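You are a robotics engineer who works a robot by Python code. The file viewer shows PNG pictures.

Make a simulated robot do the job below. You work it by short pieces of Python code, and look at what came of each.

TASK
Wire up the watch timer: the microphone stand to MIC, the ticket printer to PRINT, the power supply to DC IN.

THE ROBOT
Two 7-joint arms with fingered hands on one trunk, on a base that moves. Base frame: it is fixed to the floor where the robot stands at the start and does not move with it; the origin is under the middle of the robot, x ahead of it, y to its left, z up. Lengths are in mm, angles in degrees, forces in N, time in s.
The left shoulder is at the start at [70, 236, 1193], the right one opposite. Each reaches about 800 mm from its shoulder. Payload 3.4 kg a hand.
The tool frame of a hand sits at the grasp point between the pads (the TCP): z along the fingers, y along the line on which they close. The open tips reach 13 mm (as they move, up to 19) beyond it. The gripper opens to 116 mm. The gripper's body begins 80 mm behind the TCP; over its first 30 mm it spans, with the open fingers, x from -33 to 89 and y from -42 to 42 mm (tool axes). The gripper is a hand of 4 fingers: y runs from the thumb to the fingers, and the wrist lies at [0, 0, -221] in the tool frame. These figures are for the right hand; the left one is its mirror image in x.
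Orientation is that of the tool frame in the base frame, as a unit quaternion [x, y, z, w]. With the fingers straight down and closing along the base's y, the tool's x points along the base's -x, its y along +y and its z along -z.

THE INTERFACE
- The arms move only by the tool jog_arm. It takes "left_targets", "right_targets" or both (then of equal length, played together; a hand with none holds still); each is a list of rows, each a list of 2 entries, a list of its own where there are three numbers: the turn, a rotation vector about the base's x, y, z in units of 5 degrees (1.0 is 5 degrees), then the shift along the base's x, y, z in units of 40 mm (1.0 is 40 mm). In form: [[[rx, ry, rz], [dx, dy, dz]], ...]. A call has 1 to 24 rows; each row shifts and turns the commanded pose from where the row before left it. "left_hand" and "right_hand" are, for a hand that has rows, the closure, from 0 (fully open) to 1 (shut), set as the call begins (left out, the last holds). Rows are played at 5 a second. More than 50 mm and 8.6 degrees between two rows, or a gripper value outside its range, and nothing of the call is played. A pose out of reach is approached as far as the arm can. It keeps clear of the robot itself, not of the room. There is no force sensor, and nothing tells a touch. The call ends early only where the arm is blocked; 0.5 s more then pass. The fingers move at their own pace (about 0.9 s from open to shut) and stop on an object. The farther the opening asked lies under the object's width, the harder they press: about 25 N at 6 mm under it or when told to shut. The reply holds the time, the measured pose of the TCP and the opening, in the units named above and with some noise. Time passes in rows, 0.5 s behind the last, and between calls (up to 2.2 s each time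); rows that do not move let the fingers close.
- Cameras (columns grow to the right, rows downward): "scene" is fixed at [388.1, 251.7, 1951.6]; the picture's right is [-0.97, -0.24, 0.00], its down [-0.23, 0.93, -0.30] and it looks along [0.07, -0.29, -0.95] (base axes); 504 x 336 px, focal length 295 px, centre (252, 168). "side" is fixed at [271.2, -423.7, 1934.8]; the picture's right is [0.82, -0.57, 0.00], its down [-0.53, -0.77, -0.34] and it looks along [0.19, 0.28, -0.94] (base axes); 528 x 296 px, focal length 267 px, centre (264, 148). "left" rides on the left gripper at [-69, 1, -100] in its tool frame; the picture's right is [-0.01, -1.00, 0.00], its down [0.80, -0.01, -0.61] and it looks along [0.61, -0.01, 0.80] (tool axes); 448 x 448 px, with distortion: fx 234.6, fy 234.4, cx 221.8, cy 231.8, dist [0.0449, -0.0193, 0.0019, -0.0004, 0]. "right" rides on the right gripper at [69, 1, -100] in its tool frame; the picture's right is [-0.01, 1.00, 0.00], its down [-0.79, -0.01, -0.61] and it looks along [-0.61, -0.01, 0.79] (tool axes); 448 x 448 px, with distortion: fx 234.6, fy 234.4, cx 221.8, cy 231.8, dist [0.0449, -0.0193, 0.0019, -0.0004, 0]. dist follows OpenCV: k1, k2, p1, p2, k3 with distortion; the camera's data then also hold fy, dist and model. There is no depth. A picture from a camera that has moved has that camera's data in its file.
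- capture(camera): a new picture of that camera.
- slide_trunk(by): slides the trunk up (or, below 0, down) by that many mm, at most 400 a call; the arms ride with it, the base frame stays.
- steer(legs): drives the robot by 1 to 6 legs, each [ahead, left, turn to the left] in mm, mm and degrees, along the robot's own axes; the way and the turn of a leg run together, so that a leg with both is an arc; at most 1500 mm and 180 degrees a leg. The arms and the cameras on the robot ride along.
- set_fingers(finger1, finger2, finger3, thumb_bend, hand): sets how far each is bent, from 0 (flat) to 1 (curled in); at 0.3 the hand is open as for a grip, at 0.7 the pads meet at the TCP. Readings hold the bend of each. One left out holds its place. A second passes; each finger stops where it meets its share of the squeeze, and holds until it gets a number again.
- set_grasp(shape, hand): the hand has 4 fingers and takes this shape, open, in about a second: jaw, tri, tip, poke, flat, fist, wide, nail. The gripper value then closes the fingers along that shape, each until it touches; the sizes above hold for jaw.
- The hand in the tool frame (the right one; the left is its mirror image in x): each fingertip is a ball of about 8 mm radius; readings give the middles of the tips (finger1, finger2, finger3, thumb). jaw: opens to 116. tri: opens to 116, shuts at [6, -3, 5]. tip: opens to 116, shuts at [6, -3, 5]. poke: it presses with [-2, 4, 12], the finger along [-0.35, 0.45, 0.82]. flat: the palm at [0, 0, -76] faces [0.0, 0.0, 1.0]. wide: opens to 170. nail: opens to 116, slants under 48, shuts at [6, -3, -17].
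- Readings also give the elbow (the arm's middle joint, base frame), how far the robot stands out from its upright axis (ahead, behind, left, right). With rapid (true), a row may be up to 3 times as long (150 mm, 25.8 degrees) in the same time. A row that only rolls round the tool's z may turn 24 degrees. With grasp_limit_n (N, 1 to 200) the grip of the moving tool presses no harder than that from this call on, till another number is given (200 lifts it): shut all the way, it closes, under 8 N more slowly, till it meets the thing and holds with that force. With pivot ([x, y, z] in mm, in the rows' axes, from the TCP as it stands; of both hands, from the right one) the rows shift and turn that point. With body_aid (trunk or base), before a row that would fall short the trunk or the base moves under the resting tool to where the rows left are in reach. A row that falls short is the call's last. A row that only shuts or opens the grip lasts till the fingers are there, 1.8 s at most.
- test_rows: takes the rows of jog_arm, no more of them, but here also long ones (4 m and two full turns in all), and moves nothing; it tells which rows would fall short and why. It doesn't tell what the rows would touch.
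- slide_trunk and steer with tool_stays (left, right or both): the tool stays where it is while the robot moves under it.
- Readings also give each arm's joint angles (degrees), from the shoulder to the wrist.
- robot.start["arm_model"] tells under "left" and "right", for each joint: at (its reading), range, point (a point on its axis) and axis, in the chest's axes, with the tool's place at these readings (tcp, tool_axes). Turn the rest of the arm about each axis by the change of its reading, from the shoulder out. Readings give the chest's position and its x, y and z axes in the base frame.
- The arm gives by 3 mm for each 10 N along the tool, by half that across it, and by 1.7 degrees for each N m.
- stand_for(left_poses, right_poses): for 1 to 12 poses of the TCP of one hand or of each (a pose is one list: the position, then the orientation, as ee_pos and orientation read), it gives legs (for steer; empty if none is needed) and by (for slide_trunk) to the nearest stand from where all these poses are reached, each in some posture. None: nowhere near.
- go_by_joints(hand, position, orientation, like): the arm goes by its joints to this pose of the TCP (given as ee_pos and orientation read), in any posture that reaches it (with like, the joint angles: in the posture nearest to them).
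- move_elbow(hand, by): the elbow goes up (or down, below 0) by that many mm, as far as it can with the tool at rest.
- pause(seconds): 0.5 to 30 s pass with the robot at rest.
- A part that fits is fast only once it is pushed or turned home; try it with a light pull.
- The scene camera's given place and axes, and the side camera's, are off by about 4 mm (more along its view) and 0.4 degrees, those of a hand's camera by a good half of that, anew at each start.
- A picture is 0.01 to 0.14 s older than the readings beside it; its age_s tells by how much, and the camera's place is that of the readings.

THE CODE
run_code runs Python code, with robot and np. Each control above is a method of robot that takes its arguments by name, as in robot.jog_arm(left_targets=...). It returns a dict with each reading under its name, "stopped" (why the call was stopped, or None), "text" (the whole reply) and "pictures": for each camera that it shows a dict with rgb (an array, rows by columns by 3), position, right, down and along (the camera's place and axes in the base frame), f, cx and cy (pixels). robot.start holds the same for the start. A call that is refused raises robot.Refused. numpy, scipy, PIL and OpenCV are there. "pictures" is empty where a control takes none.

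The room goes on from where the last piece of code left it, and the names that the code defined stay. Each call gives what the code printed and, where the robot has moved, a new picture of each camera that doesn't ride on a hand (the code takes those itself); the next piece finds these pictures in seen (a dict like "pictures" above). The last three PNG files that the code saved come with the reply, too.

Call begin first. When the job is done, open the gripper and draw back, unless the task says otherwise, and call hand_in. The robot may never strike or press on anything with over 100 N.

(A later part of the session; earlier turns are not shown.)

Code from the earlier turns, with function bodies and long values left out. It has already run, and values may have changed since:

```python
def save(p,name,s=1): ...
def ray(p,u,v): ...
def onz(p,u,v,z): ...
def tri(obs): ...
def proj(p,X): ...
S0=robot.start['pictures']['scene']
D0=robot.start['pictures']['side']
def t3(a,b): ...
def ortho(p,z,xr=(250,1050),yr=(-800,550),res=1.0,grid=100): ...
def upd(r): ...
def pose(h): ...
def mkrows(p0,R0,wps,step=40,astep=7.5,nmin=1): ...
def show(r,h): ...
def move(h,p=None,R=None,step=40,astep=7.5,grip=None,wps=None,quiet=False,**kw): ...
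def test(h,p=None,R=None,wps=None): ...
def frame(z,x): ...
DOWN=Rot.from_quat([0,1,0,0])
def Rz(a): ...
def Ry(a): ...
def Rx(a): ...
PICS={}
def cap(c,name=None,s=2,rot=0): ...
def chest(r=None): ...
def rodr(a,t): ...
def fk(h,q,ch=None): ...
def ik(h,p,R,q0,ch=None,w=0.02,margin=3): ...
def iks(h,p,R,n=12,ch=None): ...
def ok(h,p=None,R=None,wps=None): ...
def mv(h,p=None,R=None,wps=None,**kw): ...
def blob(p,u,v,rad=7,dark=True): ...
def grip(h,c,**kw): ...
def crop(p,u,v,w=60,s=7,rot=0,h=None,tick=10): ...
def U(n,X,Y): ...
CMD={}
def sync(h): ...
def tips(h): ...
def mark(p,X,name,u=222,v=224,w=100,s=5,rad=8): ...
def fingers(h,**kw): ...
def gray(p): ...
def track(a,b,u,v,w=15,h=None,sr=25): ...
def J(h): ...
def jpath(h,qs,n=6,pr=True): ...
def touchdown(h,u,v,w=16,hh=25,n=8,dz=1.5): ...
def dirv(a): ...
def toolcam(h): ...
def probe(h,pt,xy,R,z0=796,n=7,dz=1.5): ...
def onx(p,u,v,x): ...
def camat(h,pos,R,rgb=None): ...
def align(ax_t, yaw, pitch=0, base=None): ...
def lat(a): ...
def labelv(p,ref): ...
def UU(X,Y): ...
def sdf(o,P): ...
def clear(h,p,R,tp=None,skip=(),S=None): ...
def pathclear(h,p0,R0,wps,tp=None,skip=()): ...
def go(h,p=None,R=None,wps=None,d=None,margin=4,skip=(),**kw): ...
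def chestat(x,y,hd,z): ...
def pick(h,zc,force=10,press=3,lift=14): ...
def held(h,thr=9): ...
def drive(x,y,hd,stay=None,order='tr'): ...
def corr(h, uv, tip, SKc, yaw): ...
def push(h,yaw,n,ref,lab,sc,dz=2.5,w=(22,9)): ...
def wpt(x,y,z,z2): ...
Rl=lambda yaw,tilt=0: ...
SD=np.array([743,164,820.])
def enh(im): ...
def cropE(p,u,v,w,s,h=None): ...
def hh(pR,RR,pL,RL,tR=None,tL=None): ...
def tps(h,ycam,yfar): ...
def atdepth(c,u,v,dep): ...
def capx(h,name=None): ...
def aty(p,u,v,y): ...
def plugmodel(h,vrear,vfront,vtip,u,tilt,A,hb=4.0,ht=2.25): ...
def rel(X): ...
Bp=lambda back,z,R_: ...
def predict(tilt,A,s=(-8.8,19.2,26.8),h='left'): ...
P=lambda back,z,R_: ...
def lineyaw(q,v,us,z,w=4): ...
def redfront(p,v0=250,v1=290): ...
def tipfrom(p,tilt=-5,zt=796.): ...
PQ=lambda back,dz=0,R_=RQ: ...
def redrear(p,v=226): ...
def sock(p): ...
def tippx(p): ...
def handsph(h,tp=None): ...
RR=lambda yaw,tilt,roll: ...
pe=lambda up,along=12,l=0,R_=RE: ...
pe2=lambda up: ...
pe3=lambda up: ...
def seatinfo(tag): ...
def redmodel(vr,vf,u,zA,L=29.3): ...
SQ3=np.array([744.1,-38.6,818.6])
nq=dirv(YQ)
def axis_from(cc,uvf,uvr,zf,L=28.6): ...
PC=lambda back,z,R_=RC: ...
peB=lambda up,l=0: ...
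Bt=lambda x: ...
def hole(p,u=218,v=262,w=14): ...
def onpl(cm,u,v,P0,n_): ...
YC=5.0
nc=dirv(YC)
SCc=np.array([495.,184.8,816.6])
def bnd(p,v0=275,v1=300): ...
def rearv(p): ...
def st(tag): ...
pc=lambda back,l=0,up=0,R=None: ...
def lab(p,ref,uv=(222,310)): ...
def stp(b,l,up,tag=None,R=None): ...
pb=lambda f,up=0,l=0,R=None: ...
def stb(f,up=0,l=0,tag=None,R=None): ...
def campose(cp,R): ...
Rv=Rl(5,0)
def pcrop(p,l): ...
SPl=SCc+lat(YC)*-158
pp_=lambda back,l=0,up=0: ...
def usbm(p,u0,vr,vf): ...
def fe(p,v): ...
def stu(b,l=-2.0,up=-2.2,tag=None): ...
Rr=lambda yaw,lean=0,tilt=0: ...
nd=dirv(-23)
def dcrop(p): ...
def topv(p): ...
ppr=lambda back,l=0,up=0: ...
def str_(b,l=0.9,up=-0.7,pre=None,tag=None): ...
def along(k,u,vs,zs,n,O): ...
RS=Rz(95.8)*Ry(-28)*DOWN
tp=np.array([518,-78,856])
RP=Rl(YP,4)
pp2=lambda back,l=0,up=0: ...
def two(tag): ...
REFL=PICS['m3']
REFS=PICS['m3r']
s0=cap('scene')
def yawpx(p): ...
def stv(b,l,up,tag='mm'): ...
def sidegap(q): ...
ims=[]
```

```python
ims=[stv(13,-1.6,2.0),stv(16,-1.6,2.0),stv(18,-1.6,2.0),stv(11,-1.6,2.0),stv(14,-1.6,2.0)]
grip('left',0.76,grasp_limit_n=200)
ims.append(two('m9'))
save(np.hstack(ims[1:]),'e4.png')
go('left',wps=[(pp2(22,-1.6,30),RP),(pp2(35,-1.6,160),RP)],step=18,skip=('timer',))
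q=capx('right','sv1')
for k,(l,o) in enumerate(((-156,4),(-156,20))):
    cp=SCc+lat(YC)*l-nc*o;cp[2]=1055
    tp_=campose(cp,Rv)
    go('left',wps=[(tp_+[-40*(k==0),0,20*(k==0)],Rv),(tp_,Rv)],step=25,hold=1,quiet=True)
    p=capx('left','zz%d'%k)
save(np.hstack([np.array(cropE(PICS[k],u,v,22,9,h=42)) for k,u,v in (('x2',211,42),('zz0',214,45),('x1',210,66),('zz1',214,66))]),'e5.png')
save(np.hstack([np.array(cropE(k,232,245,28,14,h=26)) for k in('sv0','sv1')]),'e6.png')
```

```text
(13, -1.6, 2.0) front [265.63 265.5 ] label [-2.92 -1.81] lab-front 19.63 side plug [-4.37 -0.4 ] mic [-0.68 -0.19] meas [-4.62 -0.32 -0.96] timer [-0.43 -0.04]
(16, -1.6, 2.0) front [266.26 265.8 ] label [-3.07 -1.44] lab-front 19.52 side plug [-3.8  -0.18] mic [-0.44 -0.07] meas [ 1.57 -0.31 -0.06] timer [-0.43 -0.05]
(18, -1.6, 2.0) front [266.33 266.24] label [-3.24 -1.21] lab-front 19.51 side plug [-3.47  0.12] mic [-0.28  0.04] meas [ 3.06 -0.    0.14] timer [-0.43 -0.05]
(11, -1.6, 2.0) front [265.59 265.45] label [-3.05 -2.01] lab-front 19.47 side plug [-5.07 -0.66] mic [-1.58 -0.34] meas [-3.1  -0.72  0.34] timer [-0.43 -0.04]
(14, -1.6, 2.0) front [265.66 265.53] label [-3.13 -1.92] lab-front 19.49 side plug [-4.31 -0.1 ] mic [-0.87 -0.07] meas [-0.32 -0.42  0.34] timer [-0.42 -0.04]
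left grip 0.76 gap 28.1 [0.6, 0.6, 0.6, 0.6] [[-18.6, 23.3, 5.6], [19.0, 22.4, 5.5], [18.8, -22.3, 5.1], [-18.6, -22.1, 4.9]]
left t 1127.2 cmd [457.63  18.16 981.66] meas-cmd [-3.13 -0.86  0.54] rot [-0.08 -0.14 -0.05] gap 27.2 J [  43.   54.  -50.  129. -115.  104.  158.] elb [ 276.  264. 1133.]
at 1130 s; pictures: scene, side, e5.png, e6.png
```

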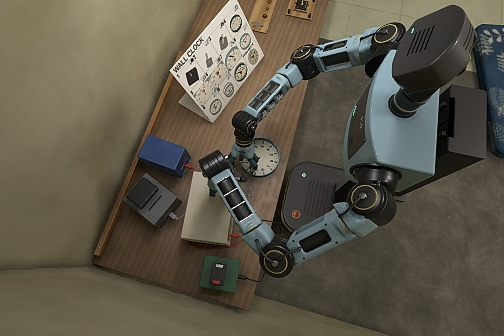

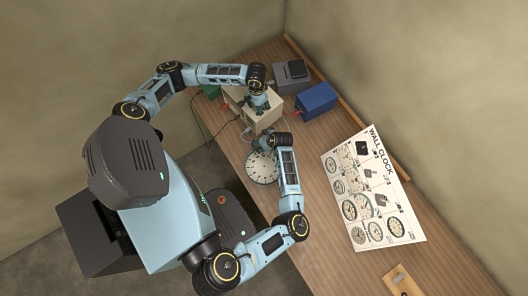

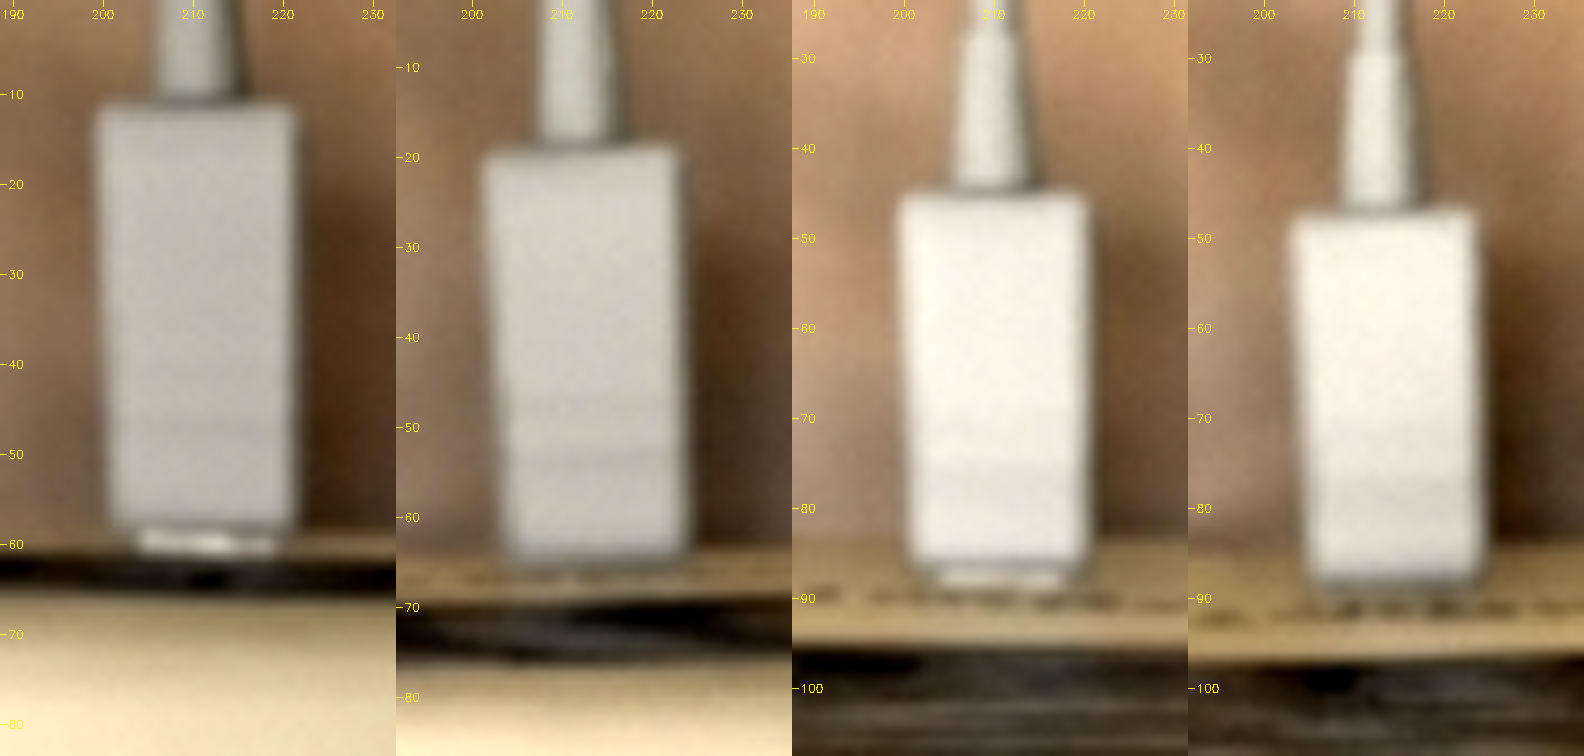

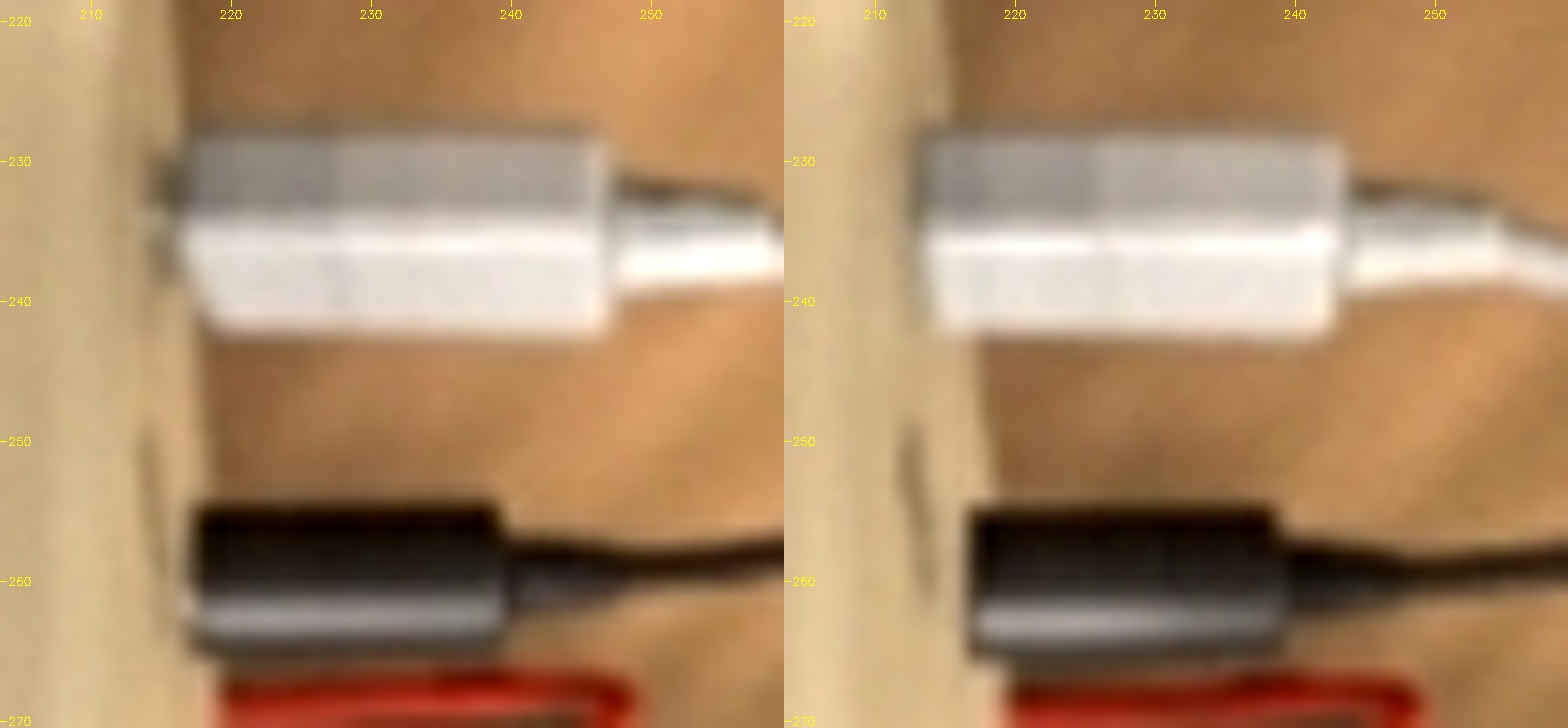

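```python
print(along('zz0',213,[19.0,64.6,63.3],[822.5,822.5,781],nc,SPl),along('zz1',214,[47.2,87.6,84.6,91.2],[822.5,822.5,781,838],nc,SPl))
go('right',wps=[(tp+[-20,-20,70],RS),([450,-250,975],Rz(40)*DOWN)],step=30,astep=7)
Rd=Rl(-203,-5)
go('left',wps=[([570,90,1000],Rv),([600,150,1000],Rl(-60,0)),([620,190,1000],Rl(-135,0)),([660,200,985],Rd)],step=35,astep=8)
for k,o in enumerate((5,1,-2)):
    cp=SD-nd*o;cp[2]=1060
    tp_=campose(cp,Rd)
    go('left',wps=[(tp_,Rd)],step=20,hold=1,quiet=True)
    p=capx('left','yy%d'%k);print(proj(p,[SD]))
def dcrop(p):
    u,v=proj(p,[SD])[0];return np.array(cropE(p,int(u),int(v)+14,20,12,h=36))
save(np.hstack([dcrop(PICS['yy%d'%k]) for k in range(3)]),'e7.png')
```

```text
[-24.86, 1.79, 2.49] [-24.98, 1.34, 3.27, 2.09]
right t 1133.2 cmd [ 450. -250.  975.] meas-cmd [2.1 0.5 2.3] rot [ 0.18  0.19 -0.01] gap 51.7 J [  61.   33.  -71.  117. -111.  103.  128.] elb [ 362. -538. 1143.]
left t 1140.8 cmd [660. 200. 985.] meas-cmd [-2.   0.4 -0.1] rot [ 0.1   0.07 -0.09] gap 27.2 J [  69.   48.  -63.   65. -106.   89. -100.] elb [ 333.  246. 1193.]
[[219.91  67.46]]
[[220.35  72.55]]
[[219.77  77.96]]
at 1143 s; pictures: scene, side, e7.png
```

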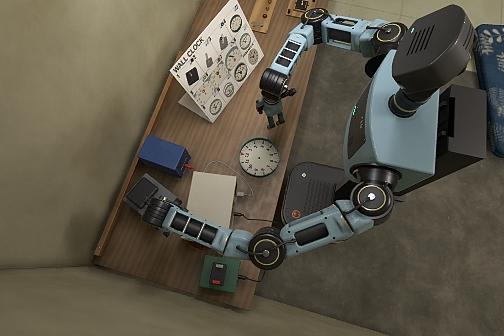

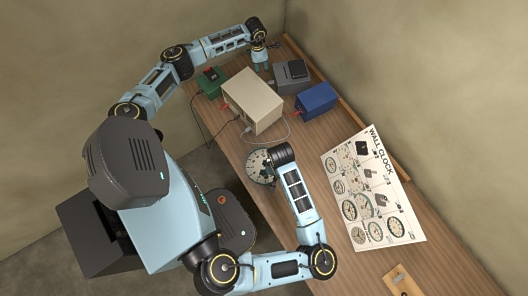

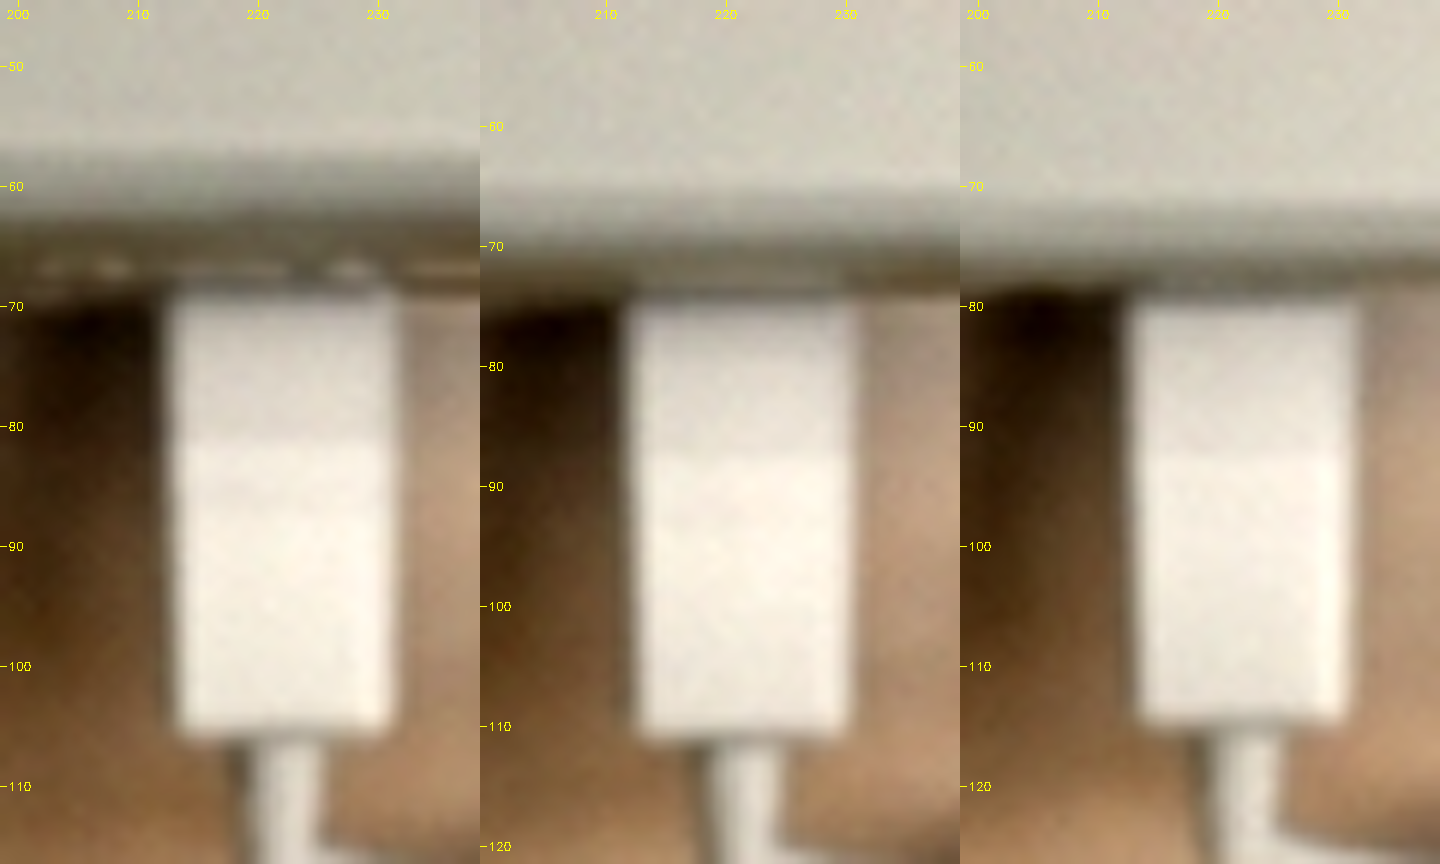

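```python
print(SQ3,nq,PICS['psutop']['position'],PICS['psutop']['cmd'][0])
nq_=dirv(-7.1);Rq=Rl(-187.1,-5)
for k,o in enumerate((10,3)):
    cp=np.array([744,-37.5,0])-nq_*o;cp[2]=1062
    tp_=campose(cp,Rq)
    go('left',wps=[(tp_+[0,0,12*(k==0)],Rq),(tp_,Rq)],step=30,hold=1,quiet=True)
    p=capx('left','q%d_'%k);print(proj(p,[[744,-37.5,818]]))
def qc(p):
    u,v=proj(p,[[744,-37.5,818]])[0];return np.array(cropE(p,int(u),int(v)+14,24,10,h=36))
save(np.hstack([qc(PICS['q0_']),qc(PICS['q1_']),np.array(cropE('sv1',250,290,16,15,h=24))]),'e8.png');save(p,'e9.png',2)
```

```text
[744.1 -38.6 818.6] [ 0.99 -0.12  0.  ] [ 744.94   57.57 1023.13] [737.31 -14.98 920.48]
[[222.77  63.75]]
[[223.23  74.62]]
at 1147 s; pictures: scene, side, e8.png, e9.png
```

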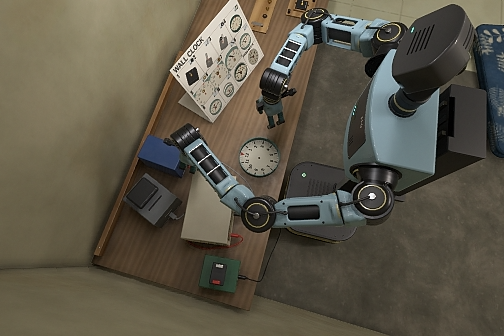

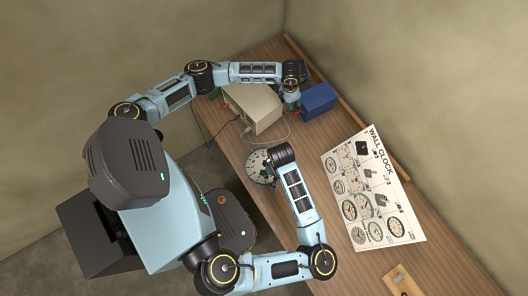

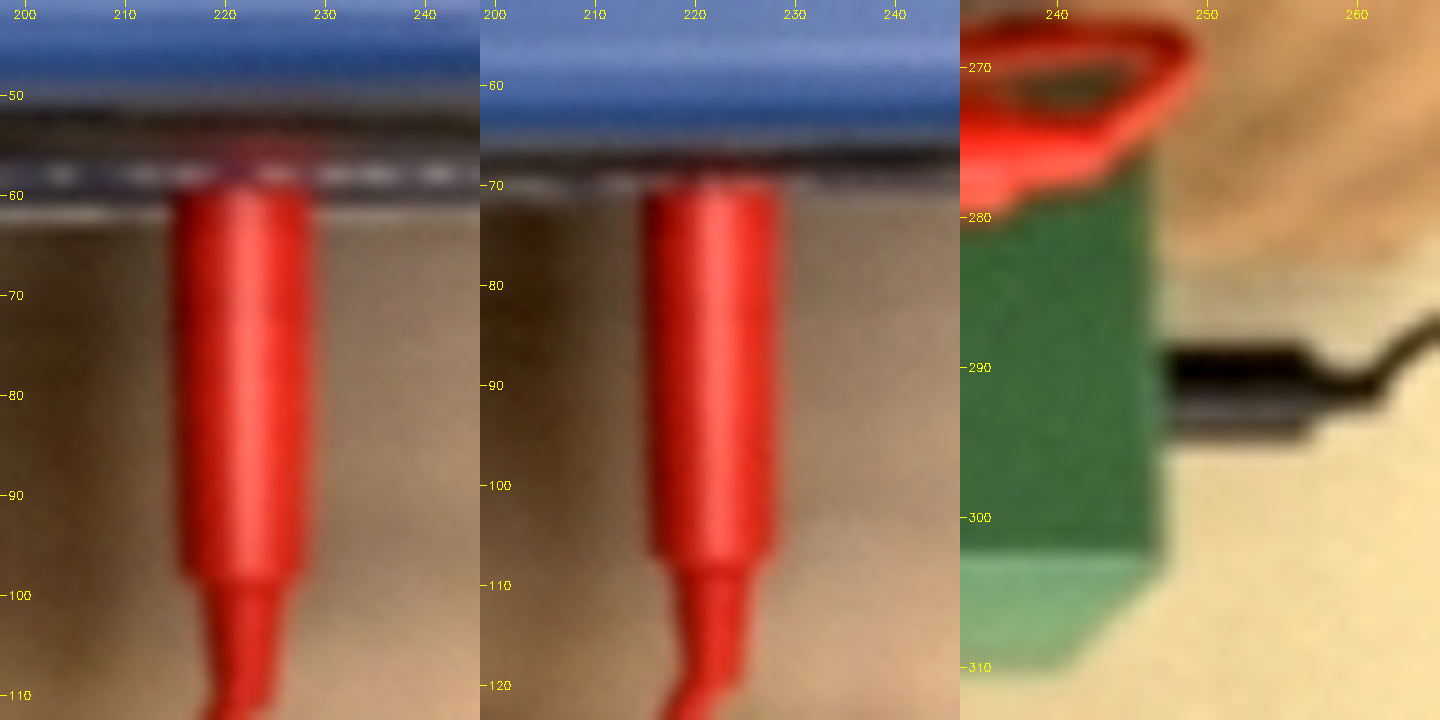

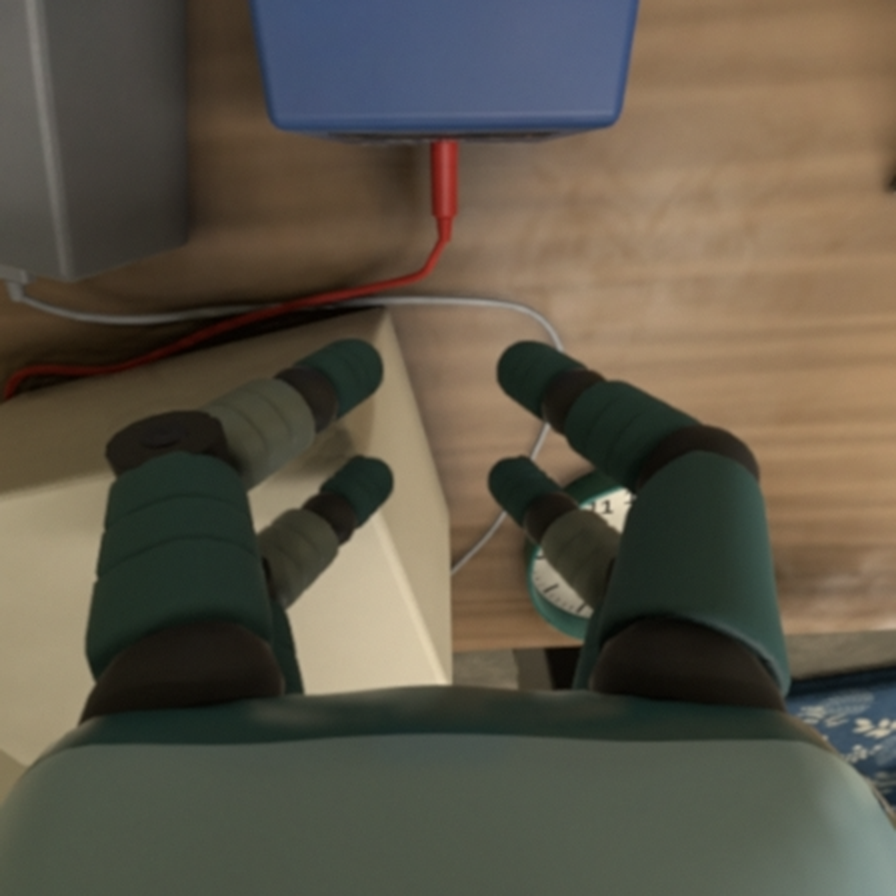

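```python
go('left',wps=[([670,20,1020],Rl(-180,0)),([600,100,1040],Rl(-110,0)),([540,80,1040],Rl(-40,0))],step=35,astep=8)
go('right',wps=[([440,-330,1020],Rz(10)*DOWN)],step=35,astep=8)
grip('left',0.0,grasp_limit_n=200);grip('right',0.0,grasp_limit_n=200)
drive(-10,-180,0.3)
upd(robot.pause(seconds=2))
s=cap('scene');d=cap('side')
A=S0['rgb'] if isinstance(S0,dict) else S0
save(np.hstack([A[60:320,90:300],s['rgb'][60:320,90:300]]),'f1.png',4)
B=D0['rgb'] if isinstance(D0,dict) else D0
save(np.hstack([B[30:270,170:440],d['rgb'][30:270,170:440]]),'f2.png',3.2)
```

```text
left t 1151.9 cmd [ 540.   80. 1040.] meas-cmd [-2.8  1.3 -0.6] rot [-0.15 -0.07  0.12] gap 27.2 J [  64.   55.  -56.  106. -101.  105.   95.] elb [ 306.  272. 1187.]
right t 1153.4 cmd [ 440. -330. 1020.] meas-cmd [-1.4 -0.7  0.9] rot [0.34 0.03 0.1 ] gap 51.7 J [  62.   50.  -63.  128. -101.  104.  153.] elb [ 321. -607. 1173.]
left grip 0.0 gap 115.5 [0.3, 0.3, 0.31, 0.3] [[-19.5, 66.4, 4.3], [19.5, 64.8, 5.0], [19.2, -64.7, 5.1], [-18.1, -66.1, 5.4]]
right grip 0.0 gap 115.6 [0.3, 0.3, 0.3, 0.3] [[18.6, 65.4, 5.4], [-18.8, 65.9, 5.1], [-18.7, -65.9, 3.6], [19.3, -66.0, 5.2]]
base [-8.6, -177.3, 0.2] stopped None out [531.0, 263.0, 523.0, 499.0] t 1157.0
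left t 1157.0 pos [451.6, 80.9, 1040.9] q [0.94, -0.342, 0.002, 0.0] gap 116.0 J [63.4, 55.4, -55.9, 106.7, -101.4, 104.9, 95.1] elb [222.4, 270.4, 1186.7] stopped: None
right t 1157.0 pos [353.6, -331.8, 1020.8] q [-0.088, 0.996, -0.001, 0.002] gap 115.7 J [62.4, 49.9, -63.5, 128.5, -101.4, 104.2, 153.1] elb [240.7, -606.4, 1172.8] stopped: None
at 1159 s; pictures: scene, side, f1.png, f2.png
```

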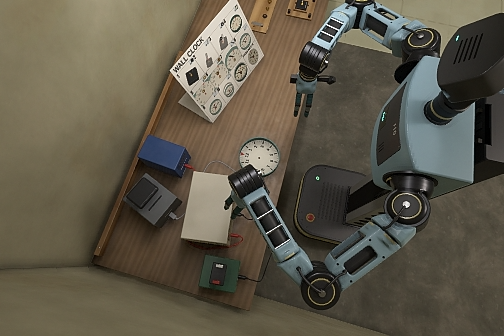

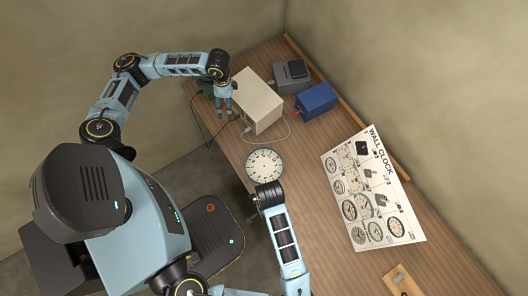

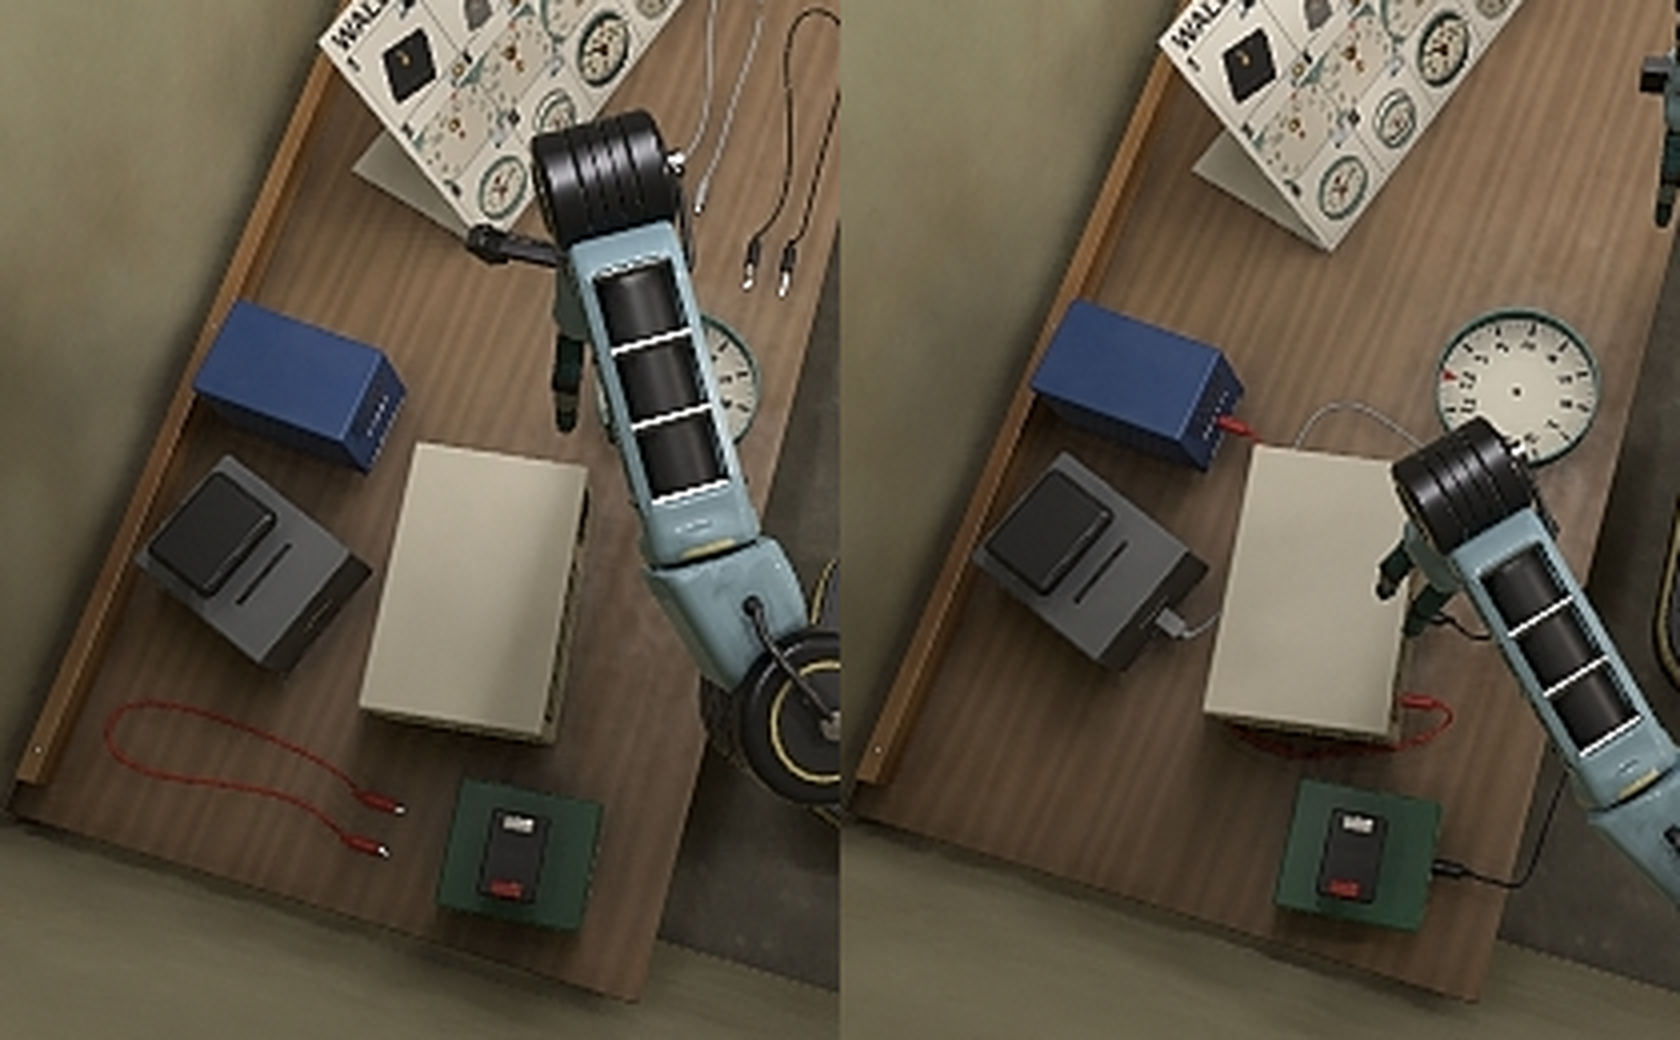

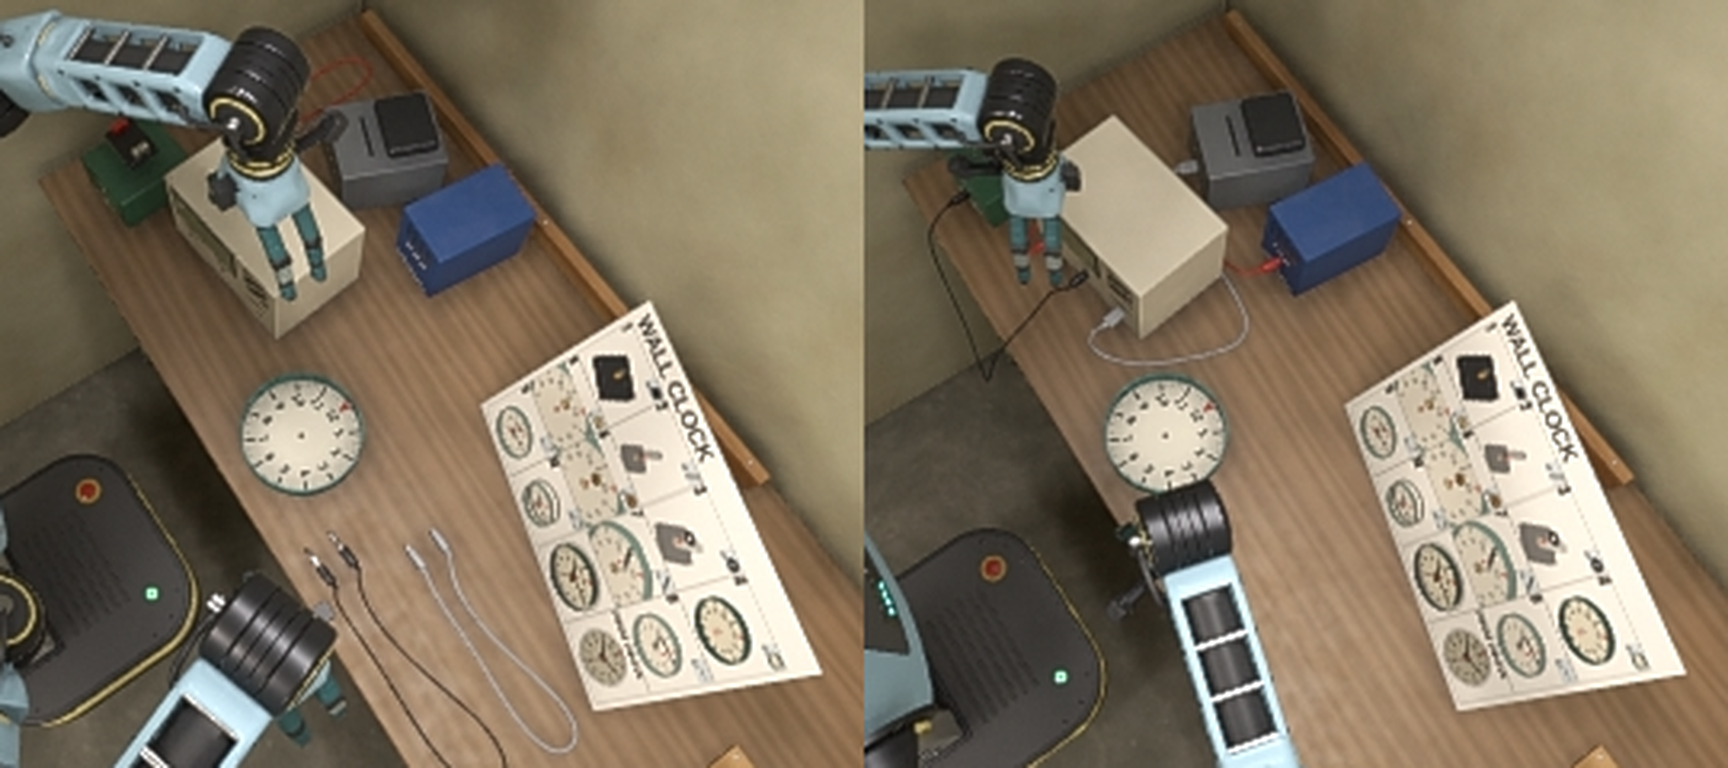

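```python
drive(-130,-180,0.3)
go('left',wps=[([335,110,1040],Rl(5,10))],step=35,astep=8,hold=2)
upd(robot.pause(seconds=2))
p=cap('left');save(p,'g1.png',2.2)
s=cap('scene');save(np.array(crop(s,205,215,85,6)),'g2.png')
```

```text
base [-136.2, -180.2, 0.1] stopped None out [534.0, 263.0, 523.0, 499.0] t 1161.0
left t 1161.0 pos [330.0, 77.9, 1039.2] q [0.94, -0.342, 0.0, -0.001] gap 116.0 J [63.4, 55.3, -55.9, 106.5, -101.4, 104.9, 95.0] elb [96.9, 269.2, 1189.9] stopped: None
right t 1161.0 pos [232.6, -334.3, 1020.1] q [-0.089, 0.996, 0.001, 0.001] gap 115.7 J [62.4, 49.8, -63.5, 128.4, -101.3, 104.3, 153.0] elb [115.7, -610.0, 1171.4] stopped: None
left t 1162.8 cmd [ 335.  110. 1040.] meas-cmd [-1.   0.1 -0.6] rot [-0.07 -0.23 -0.17] gap 116.0 J [  57.   64.  -51.  114. -107.   96.  138.] elb [  59.  291. 1194.]
at 1165 s; pictures: scene, side, g1.png, g2.png
```

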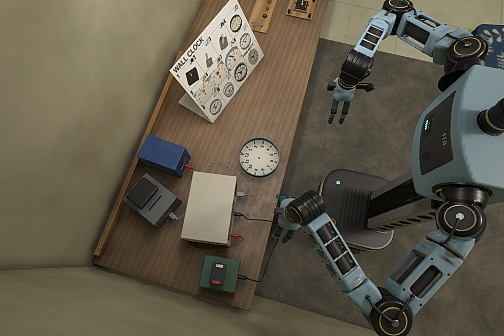

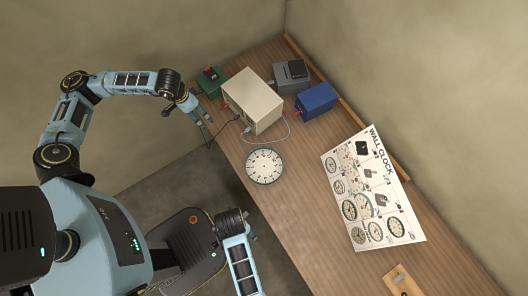

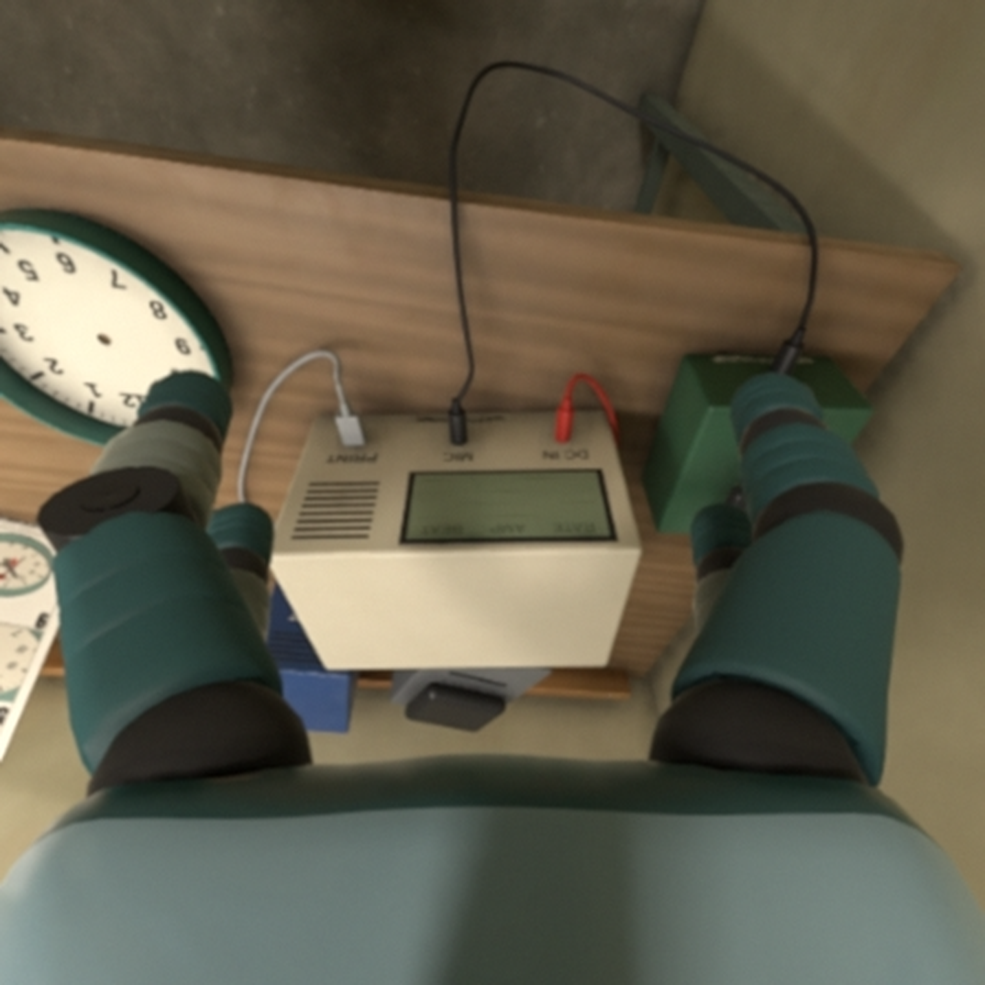

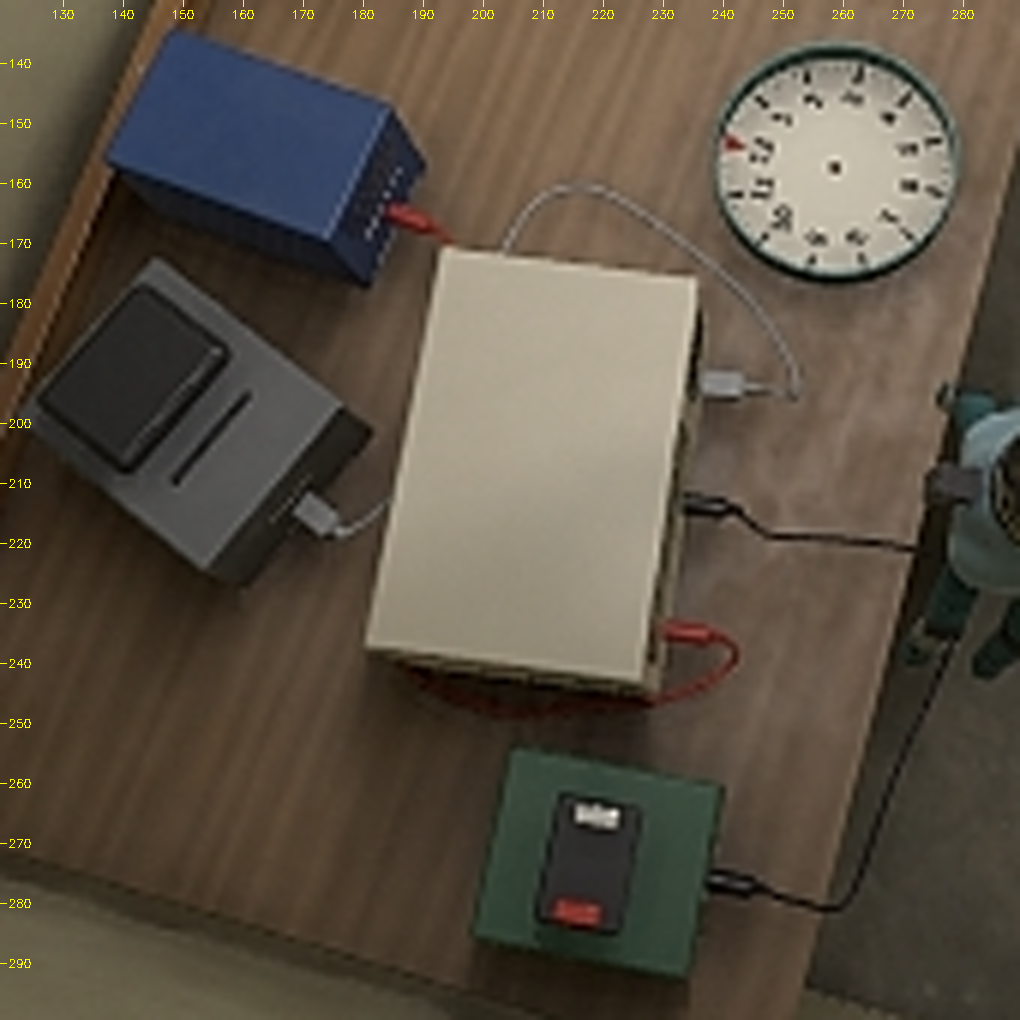

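Request:
hand_in()

```text
Handed in.
```

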